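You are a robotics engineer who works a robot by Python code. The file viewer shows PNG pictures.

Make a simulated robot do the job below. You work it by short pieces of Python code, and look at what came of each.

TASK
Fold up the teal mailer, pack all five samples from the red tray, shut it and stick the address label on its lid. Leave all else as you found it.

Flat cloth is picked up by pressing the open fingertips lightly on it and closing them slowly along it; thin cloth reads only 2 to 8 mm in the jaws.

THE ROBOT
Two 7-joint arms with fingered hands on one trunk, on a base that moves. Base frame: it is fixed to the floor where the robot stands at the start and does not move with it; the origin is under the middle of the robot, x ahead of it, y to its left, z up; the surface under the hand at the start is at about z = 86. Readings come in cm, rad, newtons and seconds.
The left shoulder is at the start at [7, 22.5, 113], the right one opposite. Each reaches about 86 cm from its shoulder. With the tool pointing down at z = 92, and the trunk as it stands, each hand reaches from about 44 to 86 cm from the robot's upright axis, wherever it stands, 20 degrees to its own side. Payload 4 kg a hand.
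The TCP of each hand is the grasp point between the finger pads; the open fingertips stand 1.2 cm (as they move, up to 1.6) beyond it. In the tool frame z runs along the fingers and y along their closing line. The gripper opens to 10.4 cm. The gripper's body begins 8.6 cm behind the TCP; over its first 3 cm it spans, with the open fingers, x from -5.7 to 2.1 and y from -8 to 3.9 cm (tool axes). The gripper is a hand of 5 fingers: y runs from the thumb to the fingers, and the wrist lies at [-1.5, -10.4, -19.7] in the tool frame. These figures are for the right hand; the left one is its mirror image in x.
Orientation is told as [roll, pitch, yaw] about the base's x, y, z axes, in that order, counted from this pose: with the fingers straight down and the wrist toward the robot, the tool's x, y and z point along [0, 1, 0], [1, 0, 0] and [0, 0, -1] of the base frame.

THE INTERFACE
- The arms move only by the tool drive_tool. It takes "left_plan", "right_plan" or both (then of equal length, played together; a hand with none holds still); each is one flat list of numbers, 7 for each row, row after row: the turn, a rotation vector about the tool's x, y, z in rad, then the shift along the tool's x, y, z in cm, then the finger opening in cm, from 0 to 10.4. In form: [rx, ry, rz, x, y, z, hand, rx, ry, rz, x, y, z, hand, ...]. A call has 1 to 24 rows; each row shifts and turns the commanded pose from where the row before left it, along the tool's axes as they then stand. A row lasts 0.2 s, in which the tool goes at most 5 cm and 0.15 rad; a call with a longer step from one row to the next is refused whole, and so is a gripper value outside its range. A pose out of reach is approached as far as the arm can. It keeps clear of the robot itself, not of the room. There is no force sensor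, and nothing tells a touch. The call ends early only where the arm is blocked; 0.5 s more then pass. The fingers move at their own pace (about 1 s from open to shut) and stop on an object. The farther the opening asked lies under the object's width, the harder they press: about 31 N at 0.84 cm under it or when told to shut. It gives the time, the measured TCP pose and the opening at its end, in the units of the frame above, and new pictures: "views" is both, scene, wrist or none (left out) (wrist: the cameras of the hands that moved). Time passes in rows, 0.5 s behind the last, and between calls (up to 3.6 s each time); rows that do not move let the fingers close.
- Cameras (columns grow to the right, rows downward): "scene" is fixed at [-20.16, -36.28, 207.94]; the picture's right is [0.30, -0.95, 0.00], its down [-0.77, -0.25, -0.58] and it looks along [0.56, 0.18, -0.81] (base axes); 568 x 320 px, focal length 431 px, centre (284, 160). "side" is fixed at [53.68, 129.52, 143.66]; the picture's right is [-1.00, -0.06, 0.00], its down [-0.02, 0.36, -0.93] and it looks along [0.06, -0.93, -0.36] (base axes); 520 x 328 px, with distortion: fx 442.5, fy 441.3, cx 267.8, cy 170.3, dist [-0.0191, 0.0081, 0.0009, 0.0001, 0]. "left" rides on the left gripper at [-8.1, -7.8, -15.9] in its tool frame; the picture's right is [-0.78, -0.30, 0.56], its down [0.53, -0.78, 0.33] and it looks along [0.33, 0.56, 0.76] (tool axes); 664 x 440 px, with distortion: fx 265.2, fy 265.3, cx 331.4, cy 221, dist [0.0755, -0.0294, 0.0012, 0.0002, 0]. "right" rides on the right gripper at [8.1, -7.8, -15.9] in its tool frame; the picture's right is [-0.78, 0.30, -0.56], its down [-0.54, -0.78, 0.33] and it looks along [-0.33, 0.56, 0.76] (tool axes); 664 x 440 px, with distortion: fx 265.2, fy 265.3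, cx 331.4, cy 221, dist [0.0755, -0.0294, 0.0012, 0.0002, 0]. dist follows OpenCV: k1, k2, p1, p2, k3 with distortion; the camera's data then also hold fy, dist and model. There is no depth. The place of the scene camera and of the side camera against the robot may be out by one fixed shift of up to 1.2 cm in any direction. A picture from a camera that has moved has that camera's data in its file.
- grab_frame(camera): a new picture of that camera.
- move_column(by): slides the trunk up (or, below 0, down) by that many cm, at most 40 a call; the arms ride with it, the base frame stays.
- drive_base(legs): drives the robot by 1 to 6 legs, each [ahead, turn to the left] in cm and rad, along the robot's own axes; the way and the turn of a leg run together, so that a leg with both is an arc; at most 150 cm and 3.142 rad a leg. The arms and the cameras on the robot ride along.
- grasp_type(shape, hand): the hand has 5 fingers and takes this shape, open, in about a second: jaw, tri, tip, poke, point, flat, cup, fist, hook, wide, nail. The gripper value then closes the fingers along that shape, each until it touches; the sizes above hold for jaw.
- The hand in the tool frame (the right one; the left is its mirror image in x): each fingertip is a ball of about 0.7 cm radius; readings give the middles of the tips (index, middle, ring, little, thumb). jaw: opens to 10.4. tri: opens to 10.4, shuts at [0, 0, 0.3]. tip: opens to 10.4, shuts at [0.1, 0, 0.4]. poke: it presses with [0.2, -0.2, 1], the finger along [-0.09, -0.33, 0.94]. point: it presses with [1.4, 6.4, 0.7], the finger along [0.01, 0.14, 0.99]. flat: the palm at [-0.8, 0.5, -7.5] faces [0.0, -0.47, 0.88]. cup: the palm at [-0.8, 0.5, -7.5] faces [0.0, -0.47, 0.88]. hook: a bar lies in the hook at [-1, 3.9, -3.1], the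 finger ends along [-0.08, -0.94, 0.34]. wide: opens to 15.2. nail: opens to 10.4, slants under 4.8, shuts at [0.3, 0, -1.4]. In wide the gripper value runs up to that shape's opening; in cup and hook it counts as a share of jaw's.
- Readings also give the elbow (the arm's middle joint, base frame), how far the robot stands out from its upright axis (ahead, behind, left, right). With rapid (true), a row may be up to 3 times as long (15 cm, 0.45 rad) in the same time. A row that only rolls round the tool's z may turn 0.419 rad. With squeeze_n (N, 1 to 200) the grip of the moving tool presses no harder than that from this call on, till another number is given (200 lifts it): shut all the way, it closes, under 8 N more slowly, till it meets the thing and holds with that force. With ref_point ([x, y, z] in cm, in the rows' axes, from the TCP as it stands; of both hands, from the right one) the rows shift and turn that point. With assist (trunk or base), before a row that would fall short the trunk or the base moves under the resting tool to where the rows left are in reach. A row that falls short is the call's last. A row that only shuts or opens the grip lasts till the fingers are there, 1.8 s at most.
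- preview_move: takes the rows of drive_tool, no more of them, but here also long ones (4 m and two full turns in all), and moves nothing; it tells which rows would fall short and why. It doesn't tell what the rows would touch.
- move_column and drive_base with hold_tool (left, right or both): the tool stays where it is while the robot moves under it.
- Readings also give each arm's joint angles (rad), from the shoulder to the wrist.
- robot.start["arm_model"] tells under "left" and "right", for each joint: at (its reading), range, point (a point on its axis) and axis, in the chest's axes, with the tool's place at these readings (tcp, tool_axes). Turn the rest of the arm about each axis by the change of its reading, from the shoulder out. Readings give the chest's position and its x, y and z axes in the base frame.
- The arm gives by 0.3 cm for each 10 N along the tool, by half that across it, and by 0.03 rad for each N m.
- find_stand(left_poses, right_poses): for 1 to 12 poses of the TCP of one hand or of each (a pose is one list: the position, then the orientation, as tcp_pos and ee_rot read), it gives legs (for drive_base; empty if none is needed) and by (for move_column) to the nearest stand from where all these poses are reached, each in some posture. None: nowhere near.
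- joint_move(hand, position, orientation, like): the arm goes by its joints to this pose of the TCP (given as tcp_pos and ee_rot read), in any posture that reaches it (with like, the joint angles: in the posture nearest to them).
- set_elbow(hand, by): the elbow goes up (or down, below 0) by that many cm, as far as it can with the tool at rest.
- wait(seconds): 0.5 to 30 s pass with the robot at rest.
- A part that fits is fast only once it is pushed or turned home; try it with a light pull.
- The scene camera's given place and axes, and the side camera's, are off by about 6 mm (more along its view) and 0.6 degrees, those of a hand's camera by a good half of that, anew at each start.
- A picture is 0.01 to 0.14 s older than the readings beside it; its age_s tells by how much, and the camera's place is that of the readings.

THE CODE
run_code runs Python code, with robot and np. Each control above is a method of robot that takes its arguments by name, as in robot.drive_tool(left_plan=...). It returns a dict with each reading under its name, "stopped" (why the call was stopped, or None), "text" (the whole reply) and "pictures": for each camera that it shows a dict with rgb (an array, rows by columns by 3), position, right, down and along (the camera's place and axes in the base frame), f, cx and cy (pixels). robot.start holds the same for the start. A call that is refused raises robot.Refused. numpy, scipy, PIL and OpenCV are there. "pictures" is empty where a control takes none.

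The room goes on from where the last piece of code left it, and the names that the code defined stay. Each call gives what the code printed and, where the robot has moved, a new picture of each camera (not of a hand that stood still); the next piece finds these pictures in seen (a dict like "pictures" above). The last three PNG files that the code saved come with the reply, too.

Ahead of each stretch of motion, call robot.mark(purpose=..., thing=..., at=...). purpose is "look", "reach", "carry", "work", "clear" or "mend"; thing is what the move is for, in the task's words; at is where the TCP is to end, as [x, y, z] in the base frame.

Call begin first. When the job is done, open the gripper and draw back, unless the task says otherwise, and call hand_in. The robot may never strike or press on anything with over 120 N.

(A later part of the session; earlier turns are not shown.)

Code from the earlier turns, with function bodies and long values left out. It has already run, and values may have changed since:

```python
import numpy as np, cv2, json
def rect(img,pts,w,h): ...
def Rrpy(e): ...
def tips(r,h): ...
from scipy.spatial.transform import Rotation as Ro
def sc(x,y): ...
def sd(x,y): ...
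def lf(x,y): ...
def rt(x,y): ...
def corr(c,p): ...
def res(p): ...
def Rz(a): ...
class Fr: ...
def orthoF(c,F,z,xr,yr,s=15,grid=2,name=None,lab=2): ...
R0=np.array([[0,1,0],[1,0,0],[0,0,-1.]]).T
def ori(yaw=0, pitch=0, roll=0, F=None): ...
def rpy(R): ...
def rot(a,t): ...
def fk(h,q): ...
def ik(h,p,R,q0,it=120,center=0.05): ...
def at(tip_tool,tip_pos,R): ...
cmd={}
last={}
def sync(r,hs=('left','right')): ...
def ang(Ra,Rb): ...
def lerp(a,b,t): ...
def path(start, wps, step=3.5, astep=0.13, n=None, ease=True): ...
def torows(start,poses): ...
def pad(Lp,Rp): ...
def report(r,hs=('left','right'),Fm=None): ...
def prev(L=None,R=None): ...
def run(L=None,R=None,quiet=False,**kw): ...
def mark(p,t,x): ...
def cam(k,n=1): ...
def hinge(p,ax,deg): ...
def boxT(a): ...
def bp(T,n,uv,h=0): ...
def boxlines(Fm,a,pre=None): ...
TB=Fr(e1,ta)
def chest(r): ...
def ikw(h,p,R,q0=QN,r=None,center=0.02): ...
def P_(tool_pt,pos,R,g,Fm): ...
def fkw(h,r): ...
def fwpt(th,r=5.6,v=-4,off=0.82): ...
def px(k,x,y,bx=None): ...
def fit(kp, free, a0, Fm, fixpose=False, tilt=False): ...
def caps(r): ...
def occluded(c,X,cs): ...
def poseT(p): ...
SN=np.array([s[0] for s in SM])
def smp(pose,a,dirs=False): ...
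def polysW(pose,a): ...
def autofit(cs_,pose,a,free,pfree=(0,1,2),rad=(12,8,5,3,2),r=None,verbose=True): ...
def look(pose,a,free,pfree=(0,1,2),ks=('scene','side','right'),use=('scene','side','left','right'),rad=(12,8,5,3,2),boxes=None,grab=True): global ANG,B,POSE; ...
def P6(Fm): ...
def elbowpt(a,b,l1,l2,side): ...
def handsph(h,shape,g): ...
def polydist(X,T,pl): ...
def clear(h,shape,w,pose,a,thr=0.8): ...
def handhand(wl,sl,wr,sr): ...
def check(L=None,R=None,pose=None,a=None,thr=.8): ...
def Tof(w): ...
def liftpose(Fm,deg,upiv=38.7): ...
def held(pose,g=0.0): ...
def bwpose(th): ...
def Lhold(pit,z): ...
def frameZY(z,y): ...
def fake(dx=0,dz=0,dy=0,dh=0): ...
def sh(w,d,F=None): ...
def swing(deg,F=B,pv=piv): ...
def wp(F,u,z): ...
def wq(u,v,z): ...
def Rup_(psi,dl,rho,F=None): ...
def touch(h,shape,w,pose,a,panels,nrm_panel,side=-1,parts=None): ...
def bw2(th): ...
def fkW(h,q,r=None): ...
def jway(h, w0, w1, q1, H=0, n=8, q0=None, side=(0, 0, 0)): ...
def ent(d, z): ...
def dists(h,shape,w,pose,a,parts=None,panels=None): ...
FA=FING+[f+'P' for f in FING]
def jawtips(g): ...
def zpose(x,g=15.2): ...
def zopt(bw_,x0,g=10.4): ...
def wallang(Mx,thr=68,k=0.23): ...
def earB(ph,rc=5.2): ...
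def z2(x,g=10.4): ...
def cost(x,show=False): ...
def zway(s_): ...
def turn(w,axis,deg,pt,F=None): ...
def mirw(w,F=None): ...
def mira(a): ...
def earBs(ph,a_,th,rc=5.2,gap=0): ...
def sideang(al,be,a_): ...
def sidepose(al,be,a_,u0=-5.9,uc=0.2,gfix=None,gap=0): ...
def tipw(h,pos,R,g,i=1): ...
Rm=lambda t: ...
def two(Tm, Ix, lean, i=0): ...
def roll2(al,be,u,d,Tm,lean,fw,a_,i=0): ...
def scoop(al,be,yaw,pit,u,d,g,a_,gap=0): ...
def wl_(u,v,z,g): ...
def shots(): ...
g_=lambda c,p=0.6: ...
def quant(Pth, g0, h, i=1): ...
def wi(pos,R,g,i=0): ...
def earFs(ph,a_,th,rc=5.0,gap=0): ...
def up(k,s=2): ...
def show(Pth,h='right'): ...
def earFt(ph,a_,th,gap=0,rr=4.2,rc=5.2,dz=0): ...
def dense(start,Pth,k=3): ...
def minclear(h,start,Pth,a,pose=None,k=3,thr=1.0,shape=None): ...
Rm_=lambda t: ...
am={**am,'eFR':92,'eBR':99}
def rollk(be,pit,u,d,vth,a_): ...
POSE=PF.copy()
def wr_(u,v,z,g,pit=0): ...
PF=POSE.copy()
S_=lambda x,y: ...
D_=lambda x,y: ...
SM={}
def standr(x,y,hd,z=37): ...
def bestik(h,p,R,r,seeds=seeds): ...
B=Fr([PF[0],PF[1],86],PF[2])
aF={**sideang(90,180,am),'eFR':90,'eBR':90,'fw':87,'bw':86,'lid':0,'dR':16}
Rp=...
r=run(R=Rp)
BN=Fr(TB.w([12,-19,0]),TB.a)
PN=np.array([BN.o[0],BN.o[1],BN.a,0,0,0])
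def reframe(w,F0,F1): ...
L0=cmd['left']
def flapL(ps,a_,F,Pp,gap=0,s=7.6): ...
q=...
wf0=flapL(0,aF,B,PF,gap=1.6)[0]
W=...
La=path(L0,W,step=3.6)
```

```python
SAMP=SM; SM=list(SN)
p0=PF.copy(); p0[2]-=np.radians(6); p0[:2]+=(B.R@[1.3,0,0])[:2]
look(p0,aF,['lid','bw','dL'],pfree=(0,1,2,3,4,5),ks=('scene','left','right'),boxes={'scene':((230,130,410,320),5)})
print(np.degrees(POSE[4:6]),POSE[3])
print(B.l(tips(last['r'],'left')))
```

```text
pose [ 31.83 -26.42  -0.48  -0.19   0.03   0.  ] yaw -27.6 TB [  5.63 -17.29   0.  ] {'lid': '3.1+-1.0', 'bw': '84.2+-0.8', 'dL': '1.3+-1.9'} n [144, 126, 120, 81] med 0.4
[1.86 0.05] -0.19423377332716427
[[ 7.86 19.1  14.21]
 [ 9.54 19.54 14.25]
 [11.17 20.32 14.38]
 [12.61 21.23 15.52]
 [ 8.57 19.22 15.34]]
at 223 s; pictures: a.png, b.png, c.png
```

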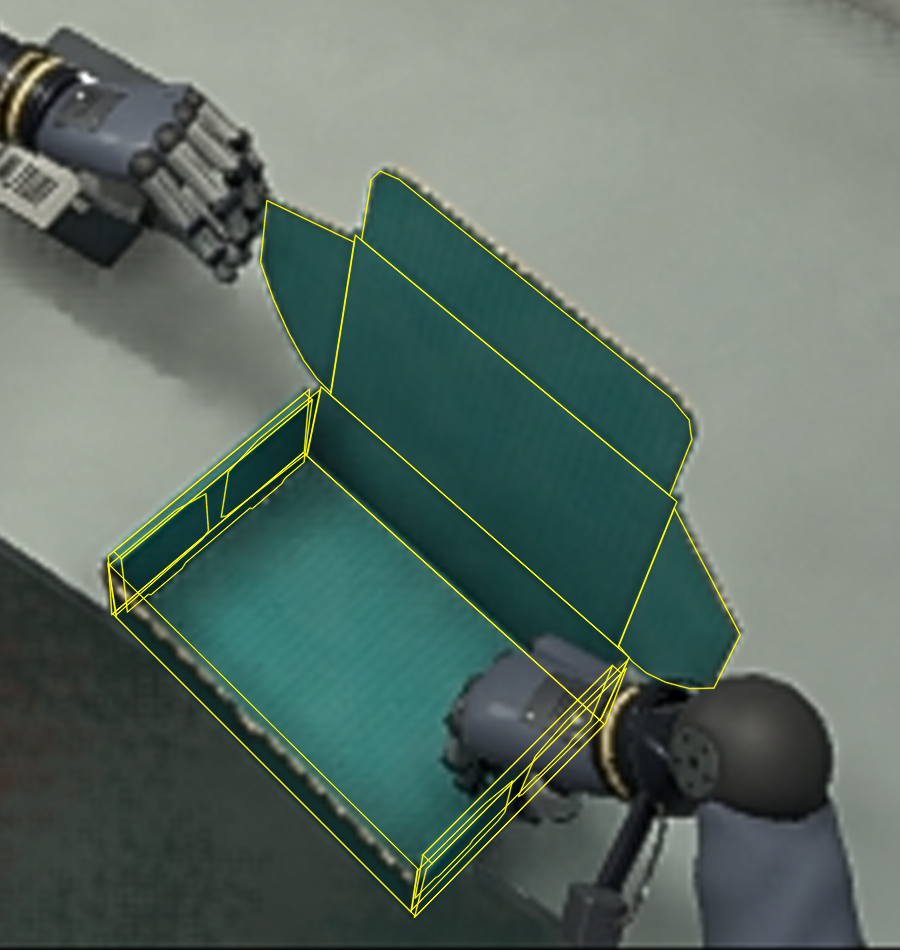

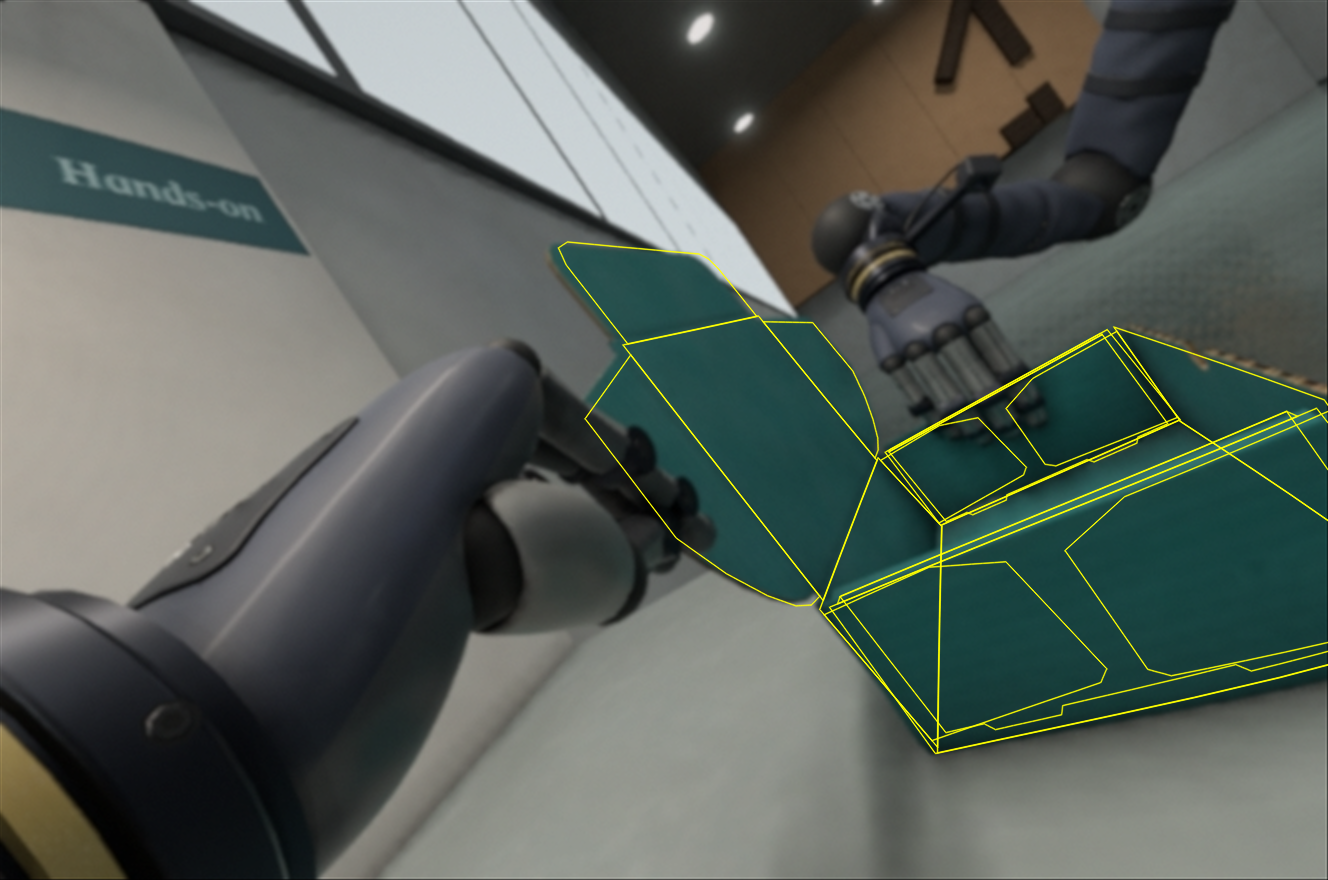

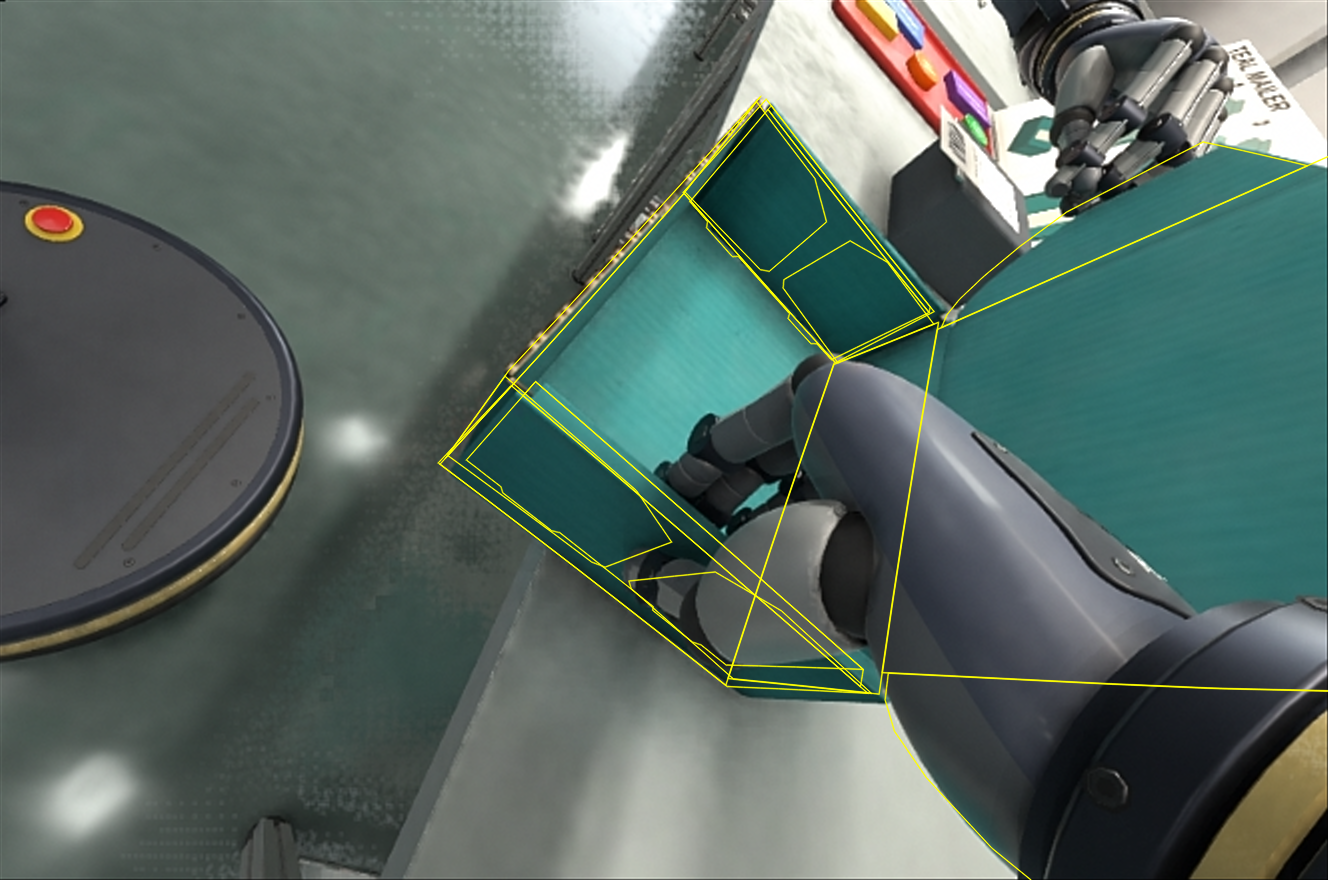

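```python
B0=Fr([PF[0],PF[1],86],PF[2]); piv=np.array([-1,-12.25,0])
def rotpose(de):
    c=B0.w(piv); o=c+Rz(np.radians(de))@(B0.o-c); return Fr(o,B0.a+np.radians(de))
print(TB.l(rotpose(-8).o))
aF={**aF,'bw':85.5,'lid':1.5}
Rt=turn(cmd['right'],(0,0,1),8,piv,B0); Rc=cmd['right']
Lo=sh(cmd['left'],(0,2.4,0),B0)
wA=flapL(0,aF,B0,P6(B0),gap=0.8)[0]
F8=rotpose(6); wB=flapL(8,{**aF,'lid':6},F8,P6(F8))[0]
wC=flapL(25,{**aF,'lid':7},F8,P6(F8))[0]
Lq=[lerp(cmd['left'],Lo,.6),Lo,Lo,Lo,sh(lerp(Lo,wA,.5),(0.3,0,0),B0),wA]
Rq_=[Rc,lerp(Rc,Rt,.2),lerp(Rc,Rt,.7),Rt,Rt,Rt]
Lq2=path(wA,[wB,wC],step=1.8)
if prev(L=Lq+Lq2,R=Rq_):
    mark('mend','mailer: turn it back square',wA[0])
    run(L=Lq,R=Rq_)
    look(PF,aF,['lid','dL'],pfree=(0,1,2),ks=('scene','left'),boxes={'scene':((230,130,410,320),5)})
    print(B.l(tips(last['r'],'left')))
```

```text
[  5.64 -17.34   0.  ]
PREVIEW(12 rows): every row is in reach
left fingertips at the last pose, as now bent (base frame): [[39.6, -10.1, 100.6], [41.3, -10.4, 100.7], [43.2, -10.1, 100.8], [44.8, -9.8, 101.9], [40.3, -10.2, 101.8]]
right fingertips at the last pose, as now bent (base frame): [[25.0, -35.7, 90.9], [26.6, -36.1, 90.9], [28.2, -36.6, 91.3], [29.6, -37.1, 92.6], [25.1, -37.5, 91.1]]
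t 224.6
left tcp(B) [ 7.64 19.36 14.59] err [ 0.17  0.09 -0.17] rot err [-0.  0. -0.] w 0.0 q [ 0.96  0.54 -0.76  0.74  2.52 -1.56 -1.68]
   tips(B) [[6.9, 18.87, 14.54], [8.57, 19.36, 14.58], [10.23, 20.12, 14.6], [11.67, 21.03, 15.74], [7.63, 19.02, 15.56]]
right tcp(B) [ -0.71 -12.2    5.3 ] err [0.18 0.06 0.  ] rot err [0.01 0.   0.01] w 0.44 q [ 0.64  0.6  -0.64  1.78  1.4  -1.52 -0.88]
   tips(B) [[-1.52, -11.29, 4.86], [0.03, -10.94, 4.94], [1.67, -10.64, 5.27], [3.06, -10.47, 6.61], [-0.64, -12.87, 5.06]]
pose [ 30.65 -25.77  -0.33   0.     0.     0.  ] yaw -18.8 TB [  4.32 -17.02   0.  ] {'lid': '1.0+-0.2', 'dL': '-4.9+-1.1'} n [143, 116, 85, 87] med 0.47
[[11.03 17.35 14.54]
 [12.75 17.57 14.58]
 [14.51 18.08 14.6 ]
 [16.07 18.76 15.74]
 [11.77 17.39 15.56]]
at 225 s; pictures: scene, right, left, side, a.png, b.png
```

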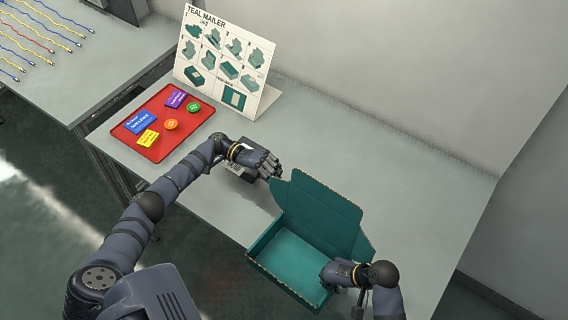

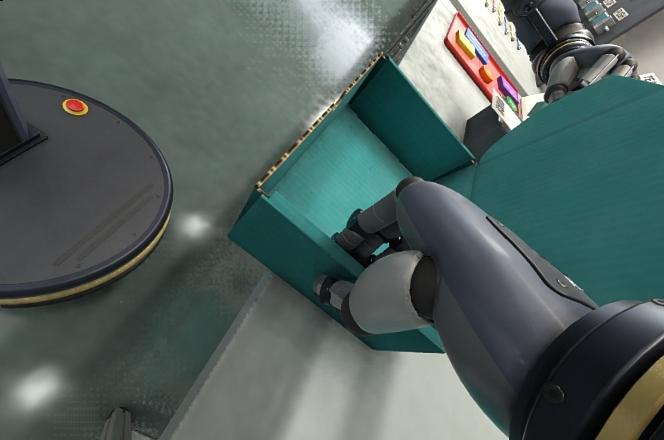

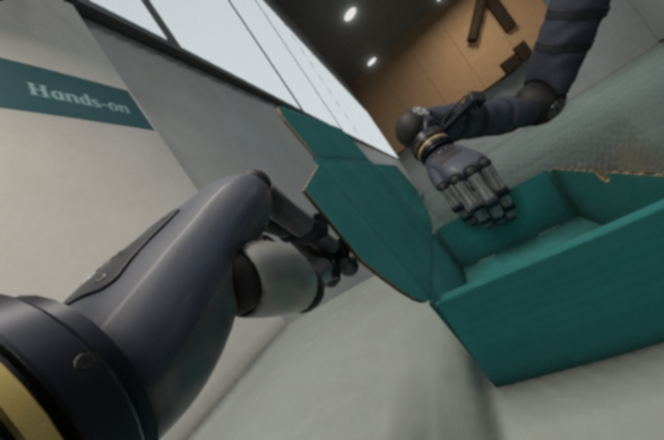

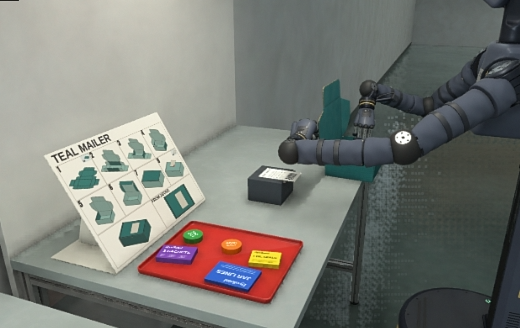

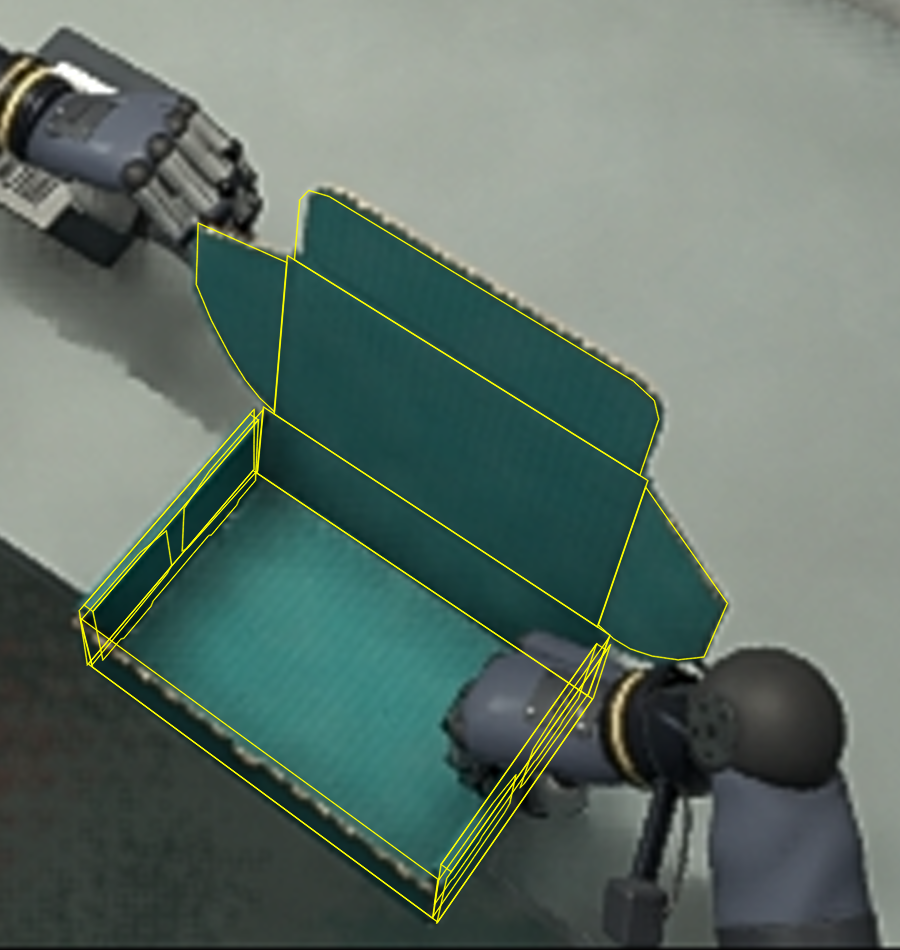

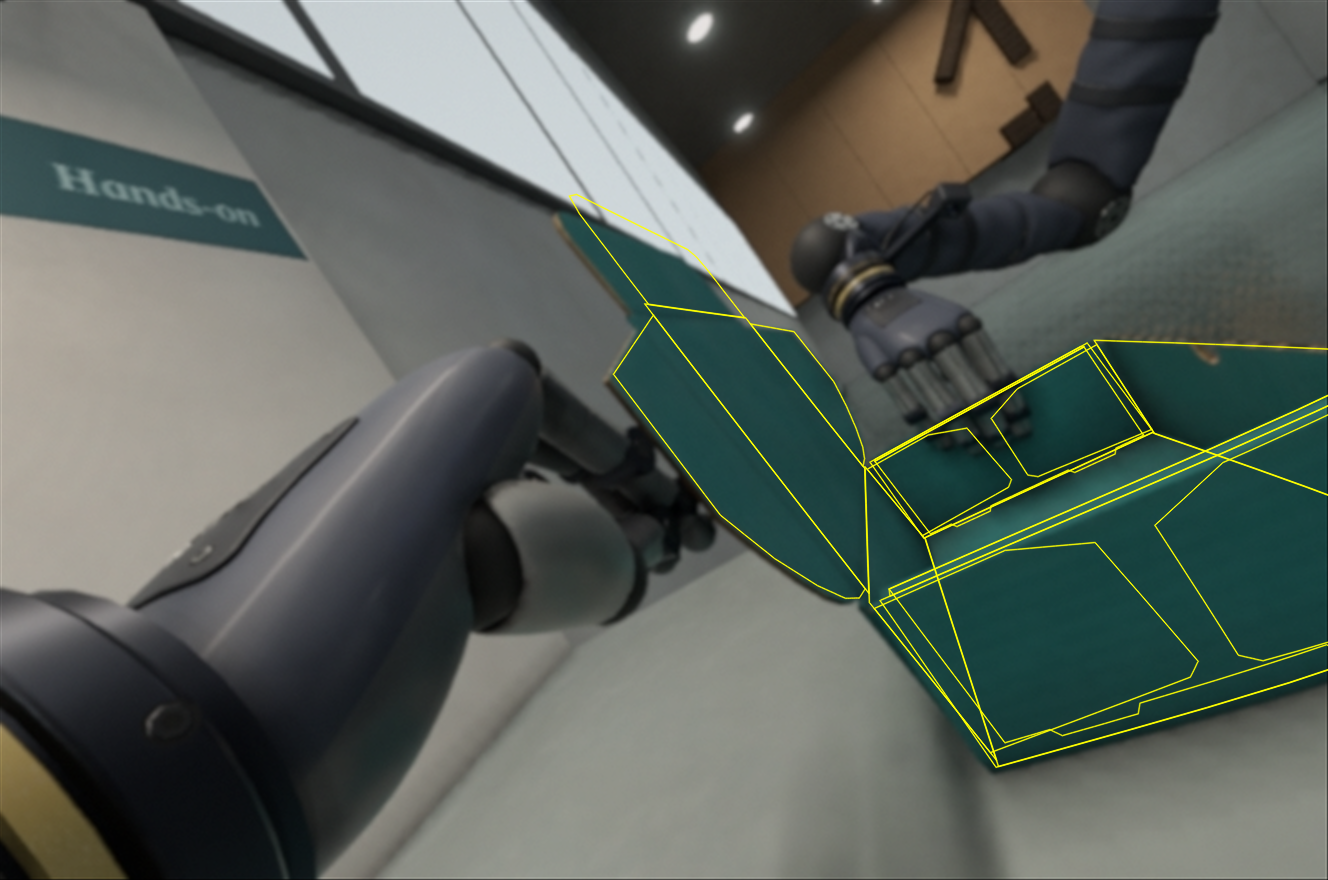

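```python
B0=Fr([POSE[0],POSE[1],86],POSE[2])
F8=rotpose(4); wB=flapL(6,{**aF,'lid':5},F8,P6(F8))[0]; wC=flapL(30,{**aF,'lid':6},F8,P6(F8))[0]
wB=sh(wB,(0,-.5,0),B0); wC=sh(wC,(0,-.5,0),B0)
Lq2=path(cmd['left'],[wB,wC],step=1.6)
mark('work','mailer: left dust flap',wC[0])
run(L=Lq2)
look(P6(F8),{**aF,'lid':6,'dL':30},['lid','dL'],pfree=(0,1,2),ks=('scene','left','right'),boxes={'scene':((230,130,410,320),5)})
print(B.l(tips(last['r'],'left')))
```

```text
t 226.1
left tcp(B) [ 5.08 17.43 14.6 ] err [ 0.07  0.13 -0.23] rot err [0. 0. 0.] w 0.0 q [ 0.6   0.74 -0.54  1.32  2.47 -1.25 -1.54]
   tips(B) [[4.33, 16.98, 14.55], [6.01, 17.39, 14.58], [7.7, 18.09, 14.61], [9.19, 18.92, 15.76], [5.06, 17.08, 15.57]]
pose [ 29.1  -25.27  -0.19   0.     0.     0.  ] yaw -11.0 TB [  2.69 -17.     0.  ] {'lid': '8.8+-0.1', 'dL': '10.5+-1.5'} n [135, 98, 97, 130] med 0.45
[[ 8.19 16.04 14.55]
 [ 9.92 16.23 14.58]
 [11.69 16.69 14.61]
 [13.27 17.31 15.76]
 [ 8.94 16.05 15.57]]
at 226 s; pictures: scene, left, side, a.png, b.png, c.png
```

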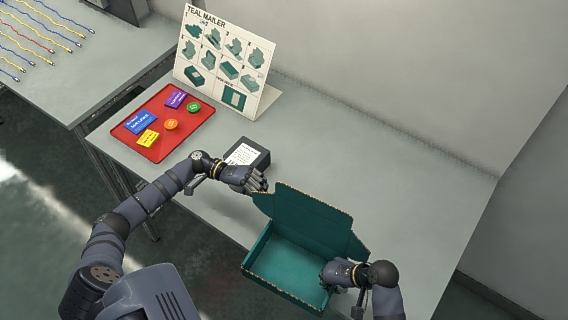

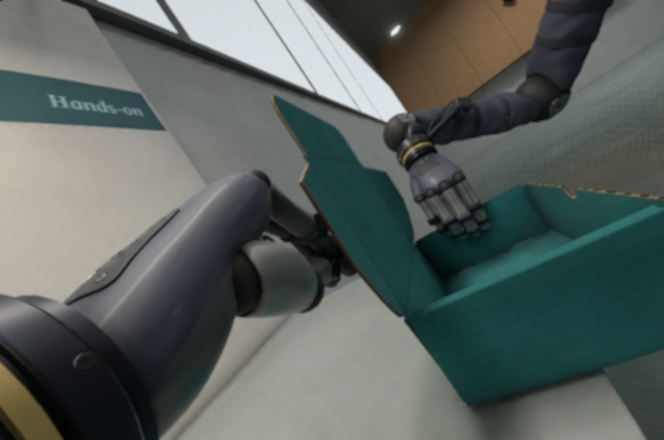

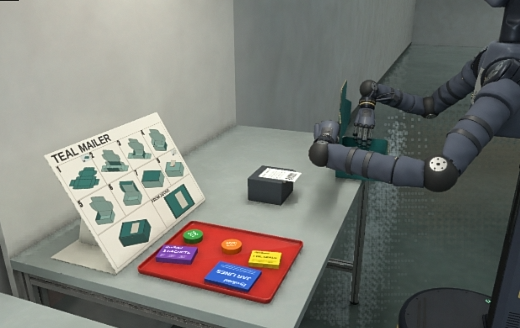

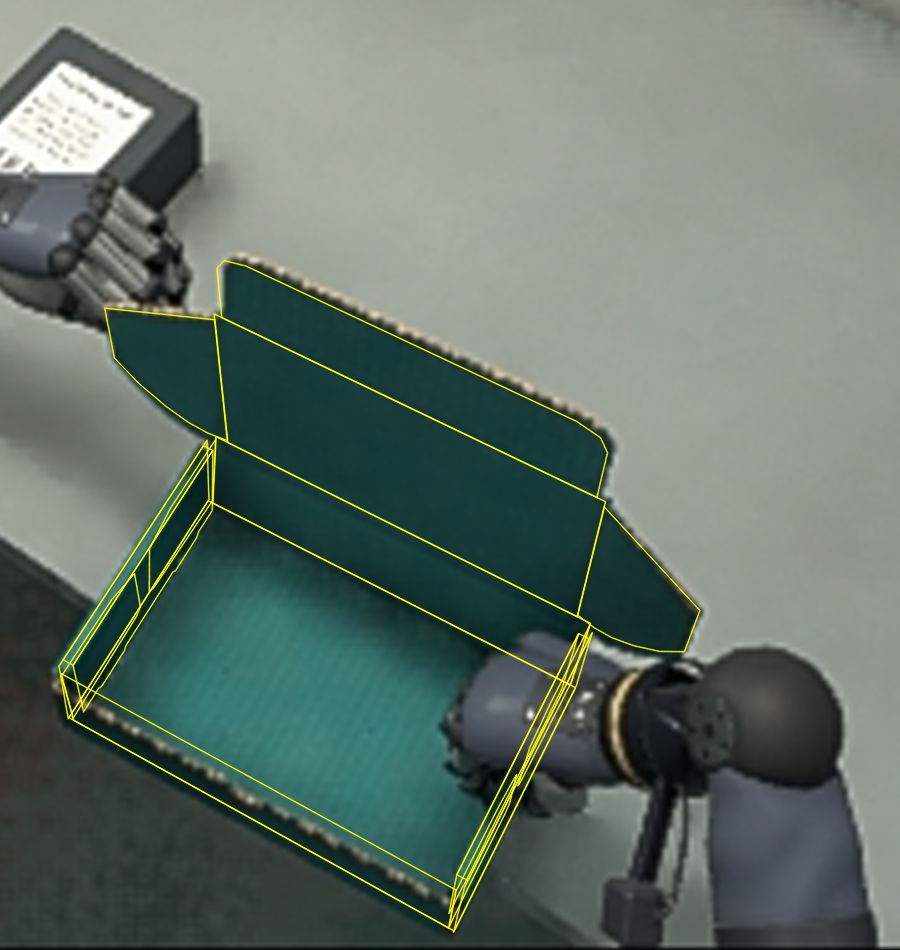

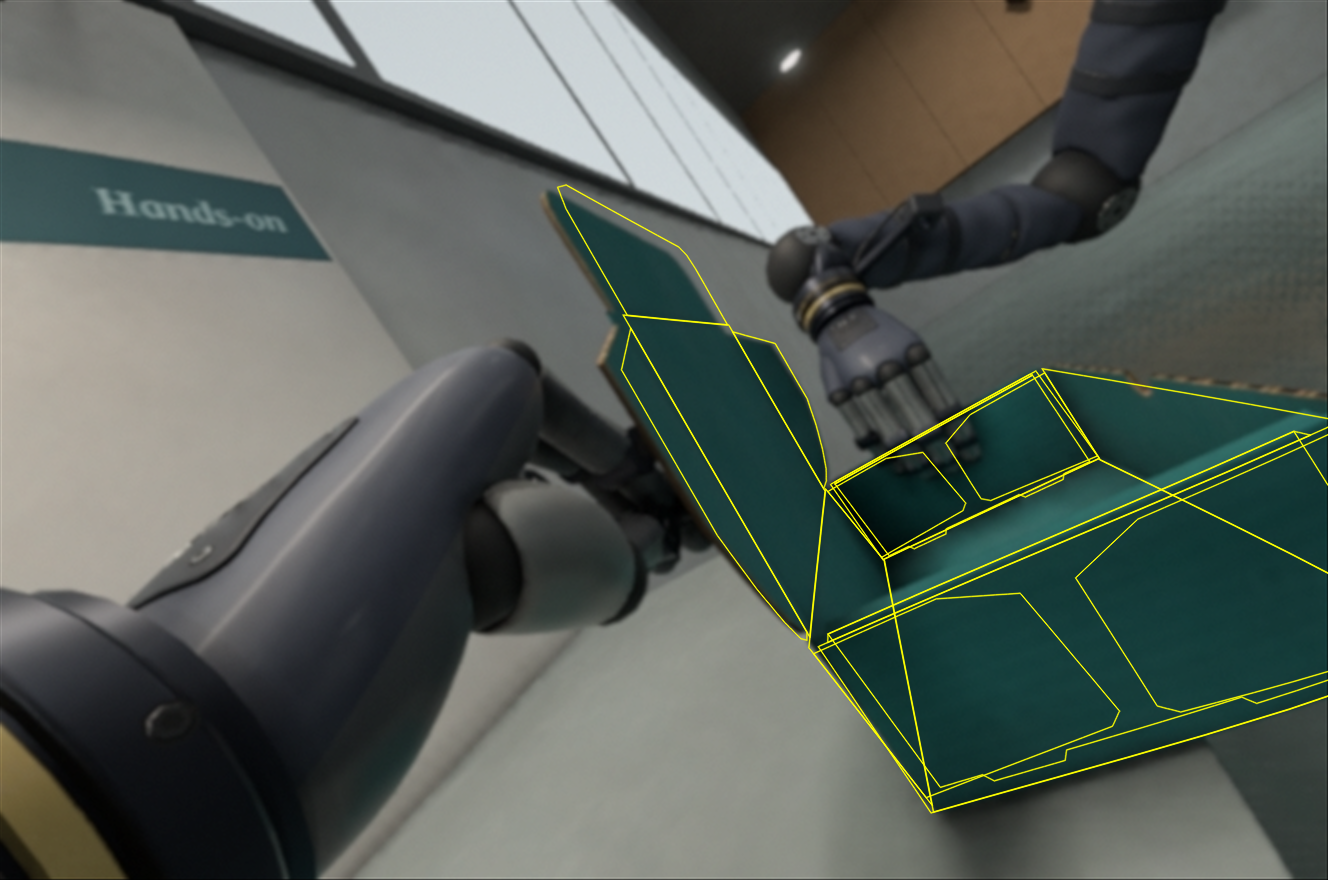

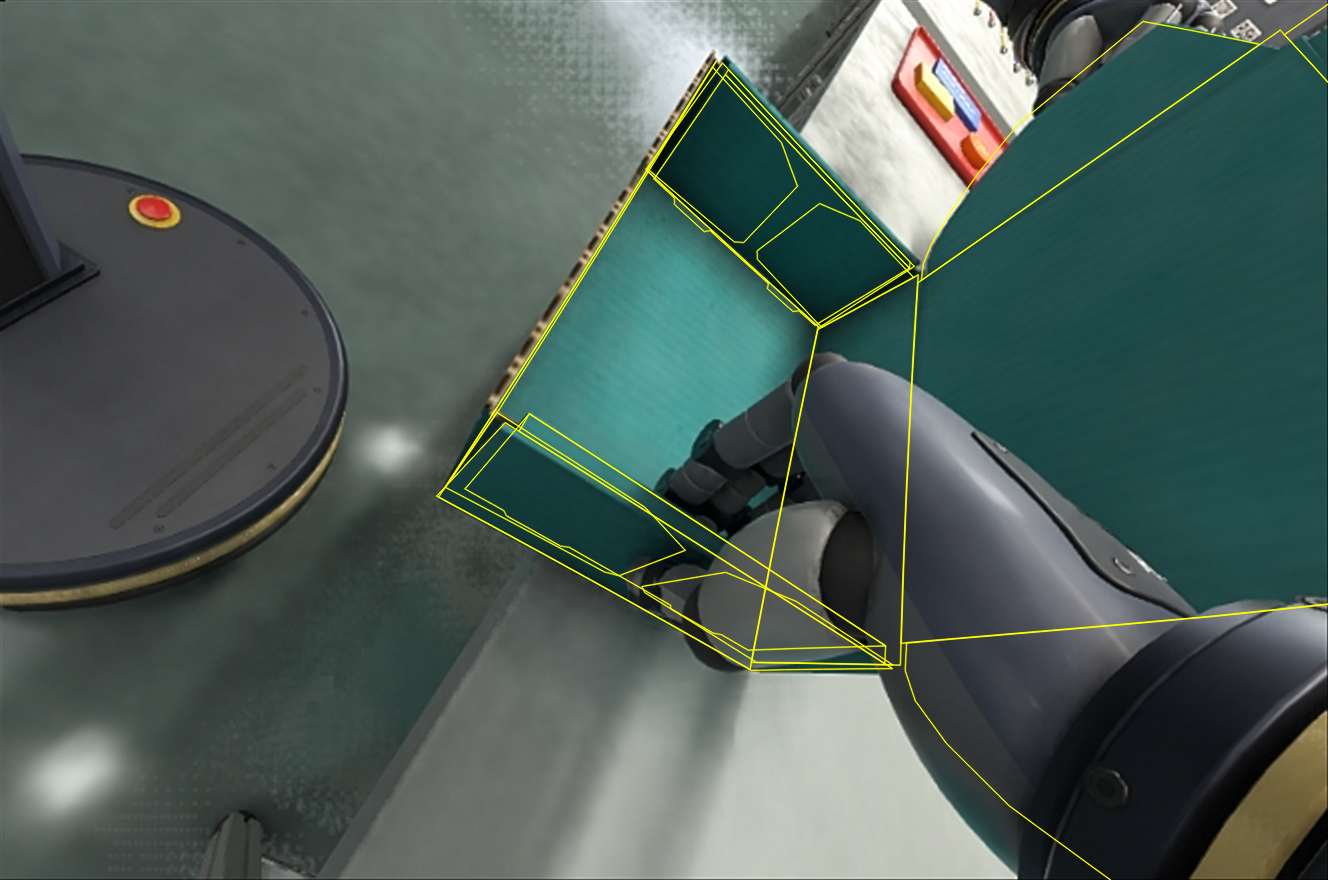

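```python
def flapL2(ps,de,lid,wd,yaw,s=7.4):
    F=rotpose(de); a={**aF,'dL':ps,'lid':lid}; T=boxT(a); J=jawtips(0)*[-1,1,1]
    w=P_(J[0],bp(T,'dL',(15.7+s,11.48+wd),-.85),ori(yaw,-55,0,F),0,F)
    w,b=touch('left','jaw',w,P6(F),a,['dL'],'dL',parts=FA+['th']); return w,a,b,F
KF=[flapL2(*k) for k in ((28,7.3,9,5.1,-86),(48,5.5,8,5.0,-83),(66,2.8,6.5,4.8,-77))]
KF2=[flapL2(*k) for k in ((80,0.3,5,4.7,-71),(92,-1.5,4,4.6,-66))]
for w,a,b,F in KF+KF2: print(B0.l(w[0]),b,clear('left','jaw',w,P6(F),a,1.5))
Lq2=path(cmd['left'],[k[0] for k in KF],step=1.6)
mark('work','mailer: left dust flap',KF2[-1][0][0])
run(L=Lq2)
look(P6(KF[-1][3]),KF[-1][1],['lid','dL'],pfree=(0,1,2),ks=('scene','left','right'),boxes={'scene':((230,130,410,320),5)})
print(B.l(tips(last['r'],'left')))
```

```text
[ 3.25 17.91 14.54] (-0.03, 'dL', 'idx', [23.1, 16.6]) {'dL': 'idx 0.0'}
[ 2.88 16.72 14.48] (-0.03, 'dL', 'idx', [23.1, 16.5]) {'dL': 'idx -0.0'}
[ 3.52 15.27 14.54] (-0.03, 'dL', 'idx', [23.1, 16.3]) {'dL': 'idx -0.0'}
[ 4.39 14.   14.65] (-0.03, 'dL', 'idx', [23.1, 16.2]) {'dL': 'idx 0.0'}
[ 5.1  12.89 14.73] (-0.03, 'dL', 'idx', [23.1, 16.1]) {'dL': 'idx -0.0'}
t 227.4
left tcp(B) [ 7.38 14.57 14.34] err [ 0.22  0.11 -0.2 ] rot err [ 0. -0.  0.] w 0.0 q [ 0.47  0.8  -0.51  1.54  2.47 -1.02 -1.52]
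   tips(B) [[6.62, 14.13, 14.28], [8.31, 14.51, 14.33], [10.01, 15.17, 14.36], [11.51, 15.96, 15.52], [7.35, 14.21, 15.31]]
pose [ 28.72 -25.47  -0.17   0.     0.     0.  ] yaw -9.6 TB [  2.38 -17.31   0.  ] {'lid': '15.7+-0.1', 'dL': '15.4+-1.0'} n [108, 82, 92, 91] med 0.72
[[ 7.33 14.22 14.28]
 [ 9.03 14.55 14.33]
 [10.75 15.17 14.36]
 [12.27 15.92 15.52]
 [ 8.06 14.29 15.31]]
at 227 s; pictures: scene, left, side, a.png, b.png, c.png
```

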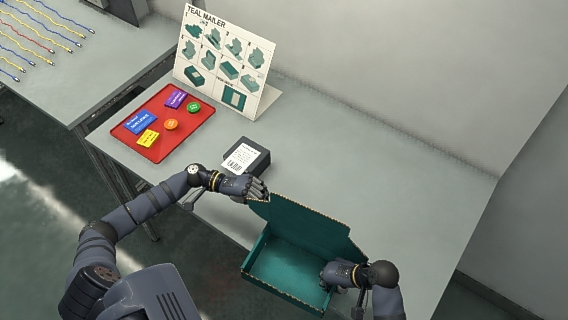

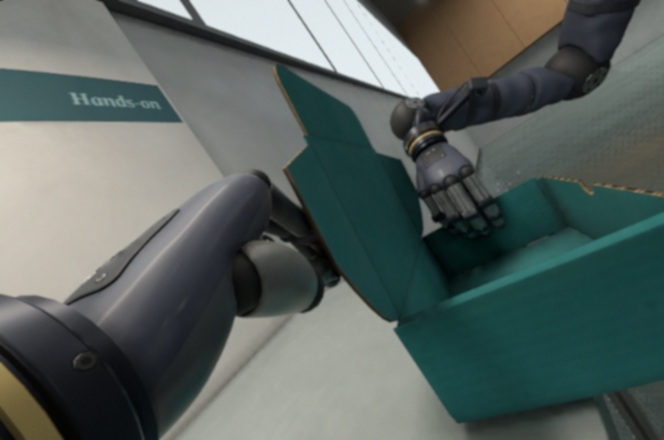

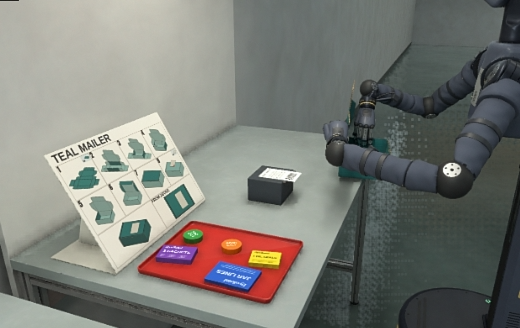

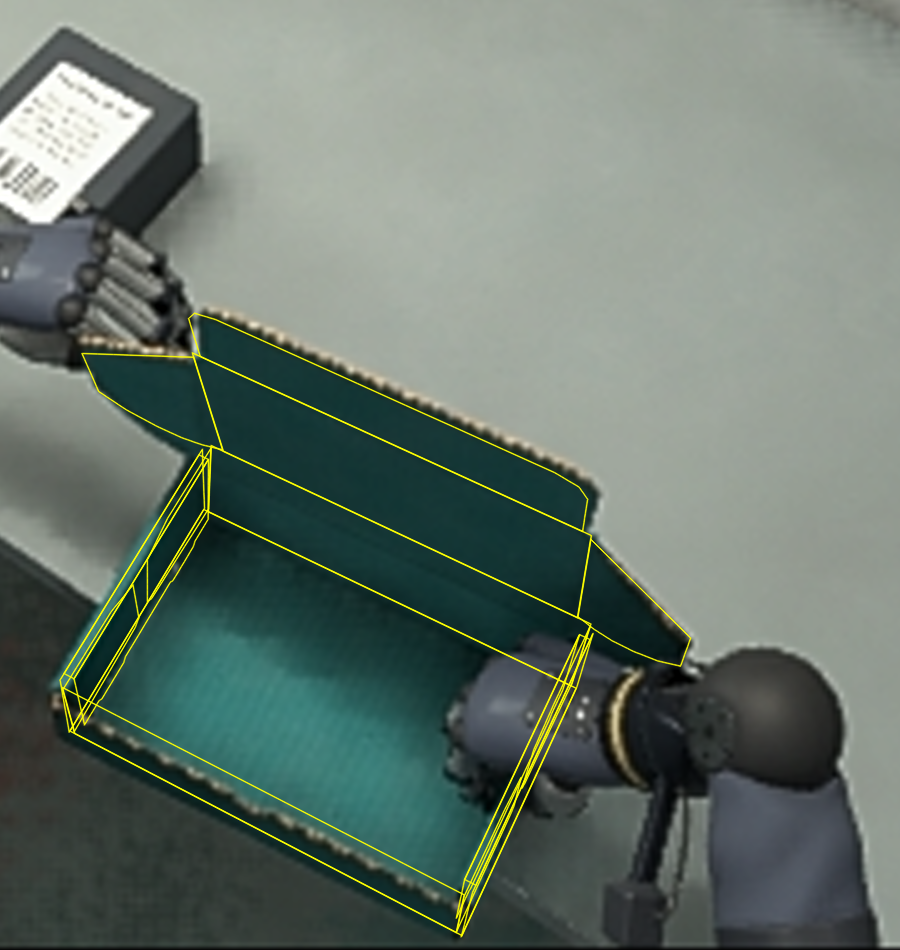

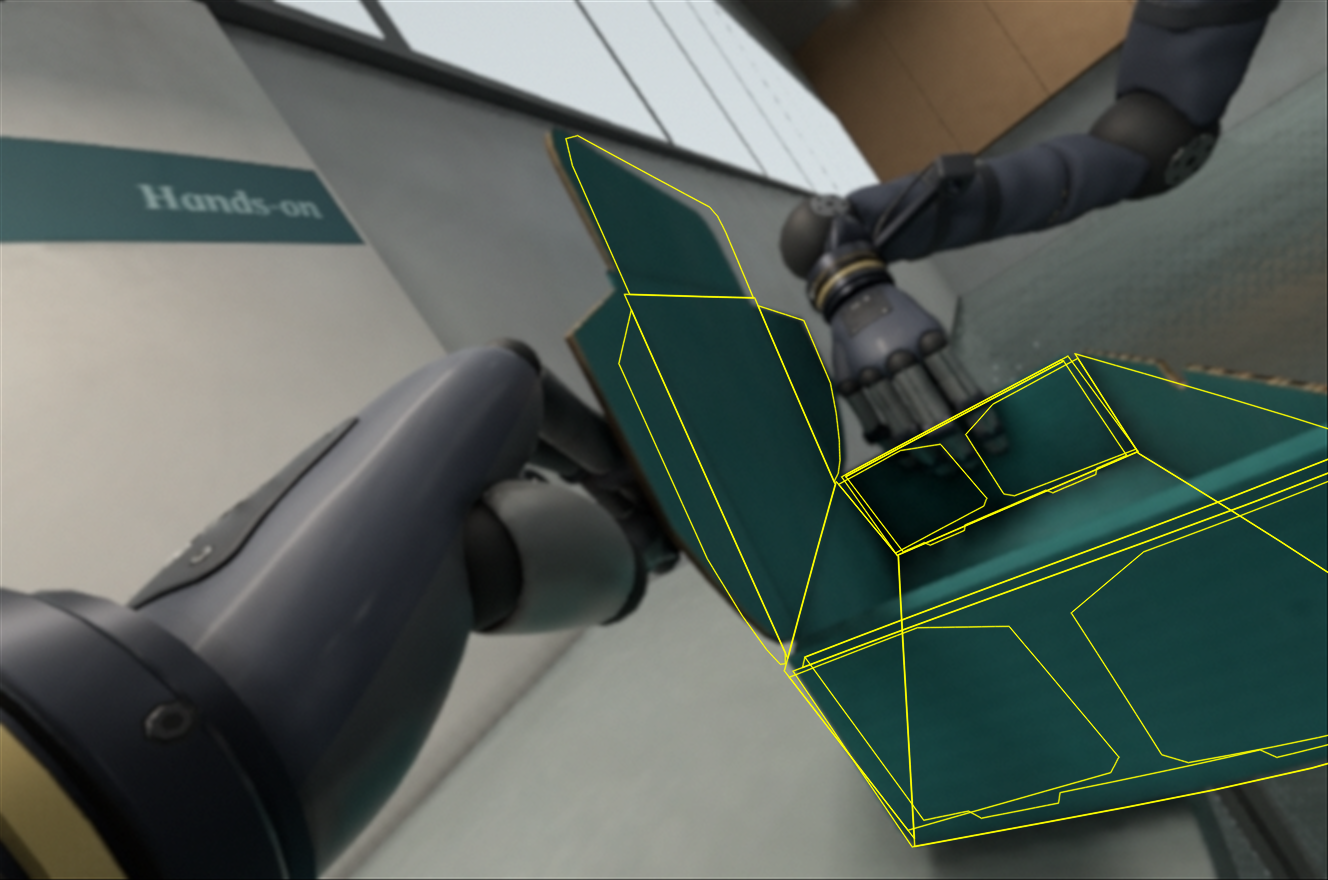

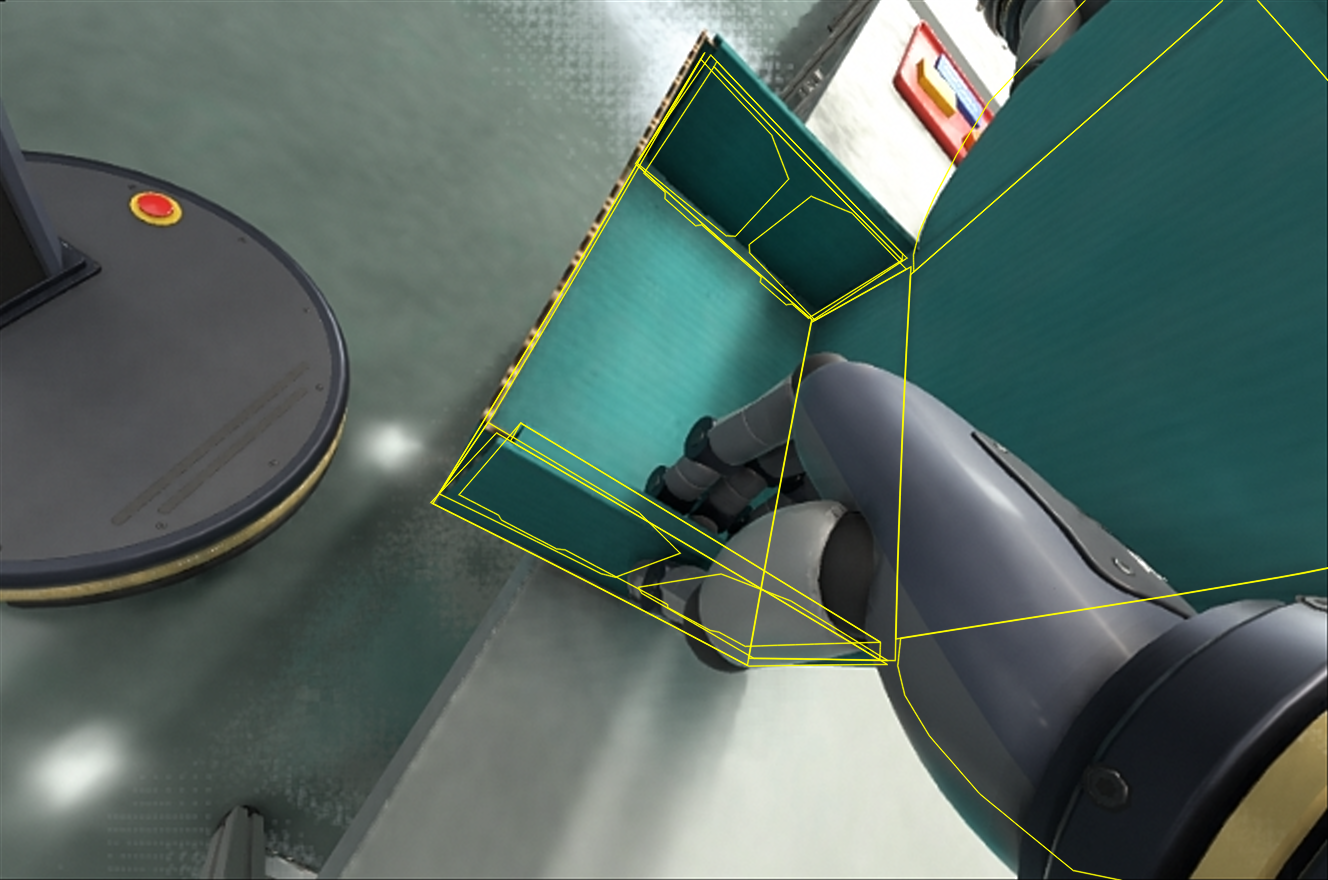

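```python
def Rflap(h,ps,F,dip=45):
    # oblique pinch on a dust flap that stands at ps degrees
    sg=1 if h=='left' else -1; c,s=np.cos(np.radians(dip)),np.sin(np.radians(dip))
    R=frameZY([0,-sg*c,-s],[1,0,0]); return F.R@Rz(np.radians(sg*ps))@R
def flapgrip(h,ps,a_,F,g,back=0,lag=0,w0=2.6,s0=10.3,dip=45):
    sg=1 if h=='left' else -1; k='dL' if h=='left' else 'dR'
    a={**a_,k:ps}; T=boxT(a); R=Rflap(h,ps+lag,F,dip)
    p=F.w(bp(T,k,(15.7+s0,sg*(11.48+w0)),0.14))
    return (p-R[:,2]*(0.3+back),R,g),a
aN={**aF,'lid':3,'dL':4}
for ps in (4,35,70,100):
    w,a=flapgrip('left',ps,aN,BN,0,lag=4); q,e,m,el=ikw('left',w[0],w[1],q0=q)
    print(ps,BN.l(w[0]),clear('left','jaw',w,PN,a,2.0),q.round(2),round(e,2),round(m,2),TB.l(el).round(0),handhand(w,'jaw',reframe(cmd['right'],B0,BN),'jaw'))
wpre=flapgrip('left',4,aN,BN,4.5,back=7.5)[0]; print(clear('left','jaw',wpre,PN,aN,3))
Bc=B; L0=cmd['left']
l1=sh(L0,(2.0,1.5,.3),Bc); l2=sh(L0,(3.6,6.5,1.5),Bc)
La=path(L0,[l1,l2],n=3,ease=False)+path(l2,[(lerp(l2,wpre,.5)[0]+Bc.R@[0,2.5,1],lerp(l2,wpre,.55)[1],2.5),wpre],step=3,astep=.13)
La=quant(La,0,'left')
Rn=reframe(cmd['right'],B0,BN)
Ra=[cmd['right']]*3+path(cmd['right'],[Rn],n=len(La)-3)
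poses=[P6(Bc)]*1+[P6(B0)]*2+[P6(B0)+(PN-P6(B0))*t for t in np.linspace(0,1,len(La)-2)[1:]]
check(L=La,R=Ra,pose=poses,a=aN,thr=1.5)
prev(L=La,R=Ra)
```

```text
4 [ 8.66 14.27 18.18] {'lid': 'idx 1.4', 'dL': 'ring -0.3'} [ 0.77  0.54 -0.51  1.65  0.94 -1.1   0.94] 0.0 0.86 [-17.  21.  17.] th/palm 22.9
35 [ 7.27 13.69 18.22] {'lid': 'idx 1.4', 'dL': 'ring -0.3'} [ 0.73  0.48 -0.64  1.92  0.28 -1.38  1.69] 0.0 0.59 [-17.  19.  16.] th/palm 21.8
70 [ 6.32 12.3  18.24] {'lid': 'idx 1.4', 'dL': 'ring -0.3'} [ 0.6  -0.08 -0.52  1.81 -0.59 -1.76  1.78] 0.0 0.24 [-18.   2.  11.] wrist/palm 18.6
100 [ 6.27 10.84 18.24] {'lid': 'idx 1.5', 'dL': 'ring -0.3'} [ 0.73 -0.33 -0.5   1.4  -0.97 -1.99  2.13] 0.0 0.02 [-15.  -6.  15.] wrist/wrist 12.4
{}
0 L {'dL': 'idxP -0.7'} R {'eBR': 'ring 0.4', 'eFR': 'th -0.6', 'sR': 'th -0.8', 'bR': 'th -0.2', 'iR': 'th -0.3'} idx/ring 23.9
1 L {'dL': 'ring 1.1'} R {'eBR': 'ring 0.4', 'eFR': 'th -0.2', 'sR': 'th -0.5', 'bR': 'th 0.3', 'iR': 'idx -0.4'} idx/ring 26.5
2 L {} R {'eBR': 'ring 0.4', 'eFR': 'th -0.2', 'sR': 'th -0.5', 'bR': 'th 0.3', 'iR': 'idx -0.4'} idx/ring 29.2
3 L {} R {'eBR': 'ring 0.4', 'eFR': 'th -0.2', 'sR': 'th -0.6', 'bR': 'th 0.2', 'iR': 'idx -0.4'} idx/ring 29.3
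4 L {} R {'eBR': 'ring 0.4', 'eFR': 'th -0.2', 'sR': 'th -0.6', 'bR': 'th 0.2', 'iR': 'idx -0.4'} idx/ringP 29.7
5 L {} R {'eBR': 'ring 0.4', 'eFR': 'th -0.2', 'sR': 'th -0.6', 'bR': 'th 0.2', 'iR': 'idx -0.4'} idx/palm 30.1
6 L {} R {'eBR': 'ring 0.4', 'eFR': 'th -0.2', 'sR': 'th -0.5', 'bR': 'th 0.2', 'iR': 'idx -0.4'} idx/palm 30.4
7 L {} R {'eBR': 'ring 0.4', 'eFR': 'th -0.2', 'sR': 'th -0.5', 'bR': 'th 0.3', 'iR': 'idx -0.4'} idx/palm 30.7
8 L {} R {'eBR': 'ring 0.4', 'eFR': 'th -0.2', 'sR': 'th -0.5', 'bR': 'th 0.3', 'iR': 'idx -0.4'} idx/palm 31.1
9 L {} R {'eBR': 'ring 0.4', 'eFR': 'th -0.2', 'sR': 'th -0.5', 'bR': 'th 0.3', 'iR': 'idx -0.4'} idx/palm 31.6
10 L {} R {'eBR': 'ring 0.4', 'eFR': 'th -0.2', 'sR': 'th -0.5', 'bR': 'th 0.3', 'iR': 'idx -0.4'} idx/palm 31.3
11 L {} R {'eBR': 'ring 0.3', 'eFR': 'th -0.1', 'sR': 'th -0.5', 'bR': 'th 0.3', 'iR': 'idx -0.5'} th/palm 30.9
12 L {} R {'eBR': 'ring 0.3', 'eFR': 'idx -0.2', 'sR': 'th -0.5', 'bR': 'th 0.3', 'iR': 'idx -0.5'} th/palm 30.2
13 L {} R {'eBR': 'ring 0.3', 'eFR': 'idx -0.2', 'sR': 'th -0.5', 'bR': 'th 0.3', 'iR': 'idx -0.5'} th/palm 29.6
14 L {} R {'eBR': 'ring 0.3', 'eFR': 'idx -0.2', 'sR': 'th -0.4', 'bR': 'th 0.3', 'iR': 'idx -0.5'} th/palm 28.9
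15 L {} R {'eBR': 'ring 0.4', 'eFR': 'th -0.2', 'sR': 'th -0.5', 'bR': 'th 0.3', 'iR': 'idx -0.4'} th/palm 28.7
PREVIEW(16 rows): every row is in reach
left fingertips at the last pose, as now bent (base frame): [[51.2, -14.5, 109.8], [51.5, -13.3, 108.7], [51.7, -11.7, 107.7], [52.7, -10.1, 107.3], [52.3, -13.9, 109.8]]
right fingertips at the last pose, as now bent (base frame): [[31.9, -40.3, 91.0], [33.8, -40.4, 90.9], [35.4, -40.7, 91.2], [36.7, -41.0, 92.5], [32.4, -42.2, 91.0]]
at 227 s; pictures: scene, side
```

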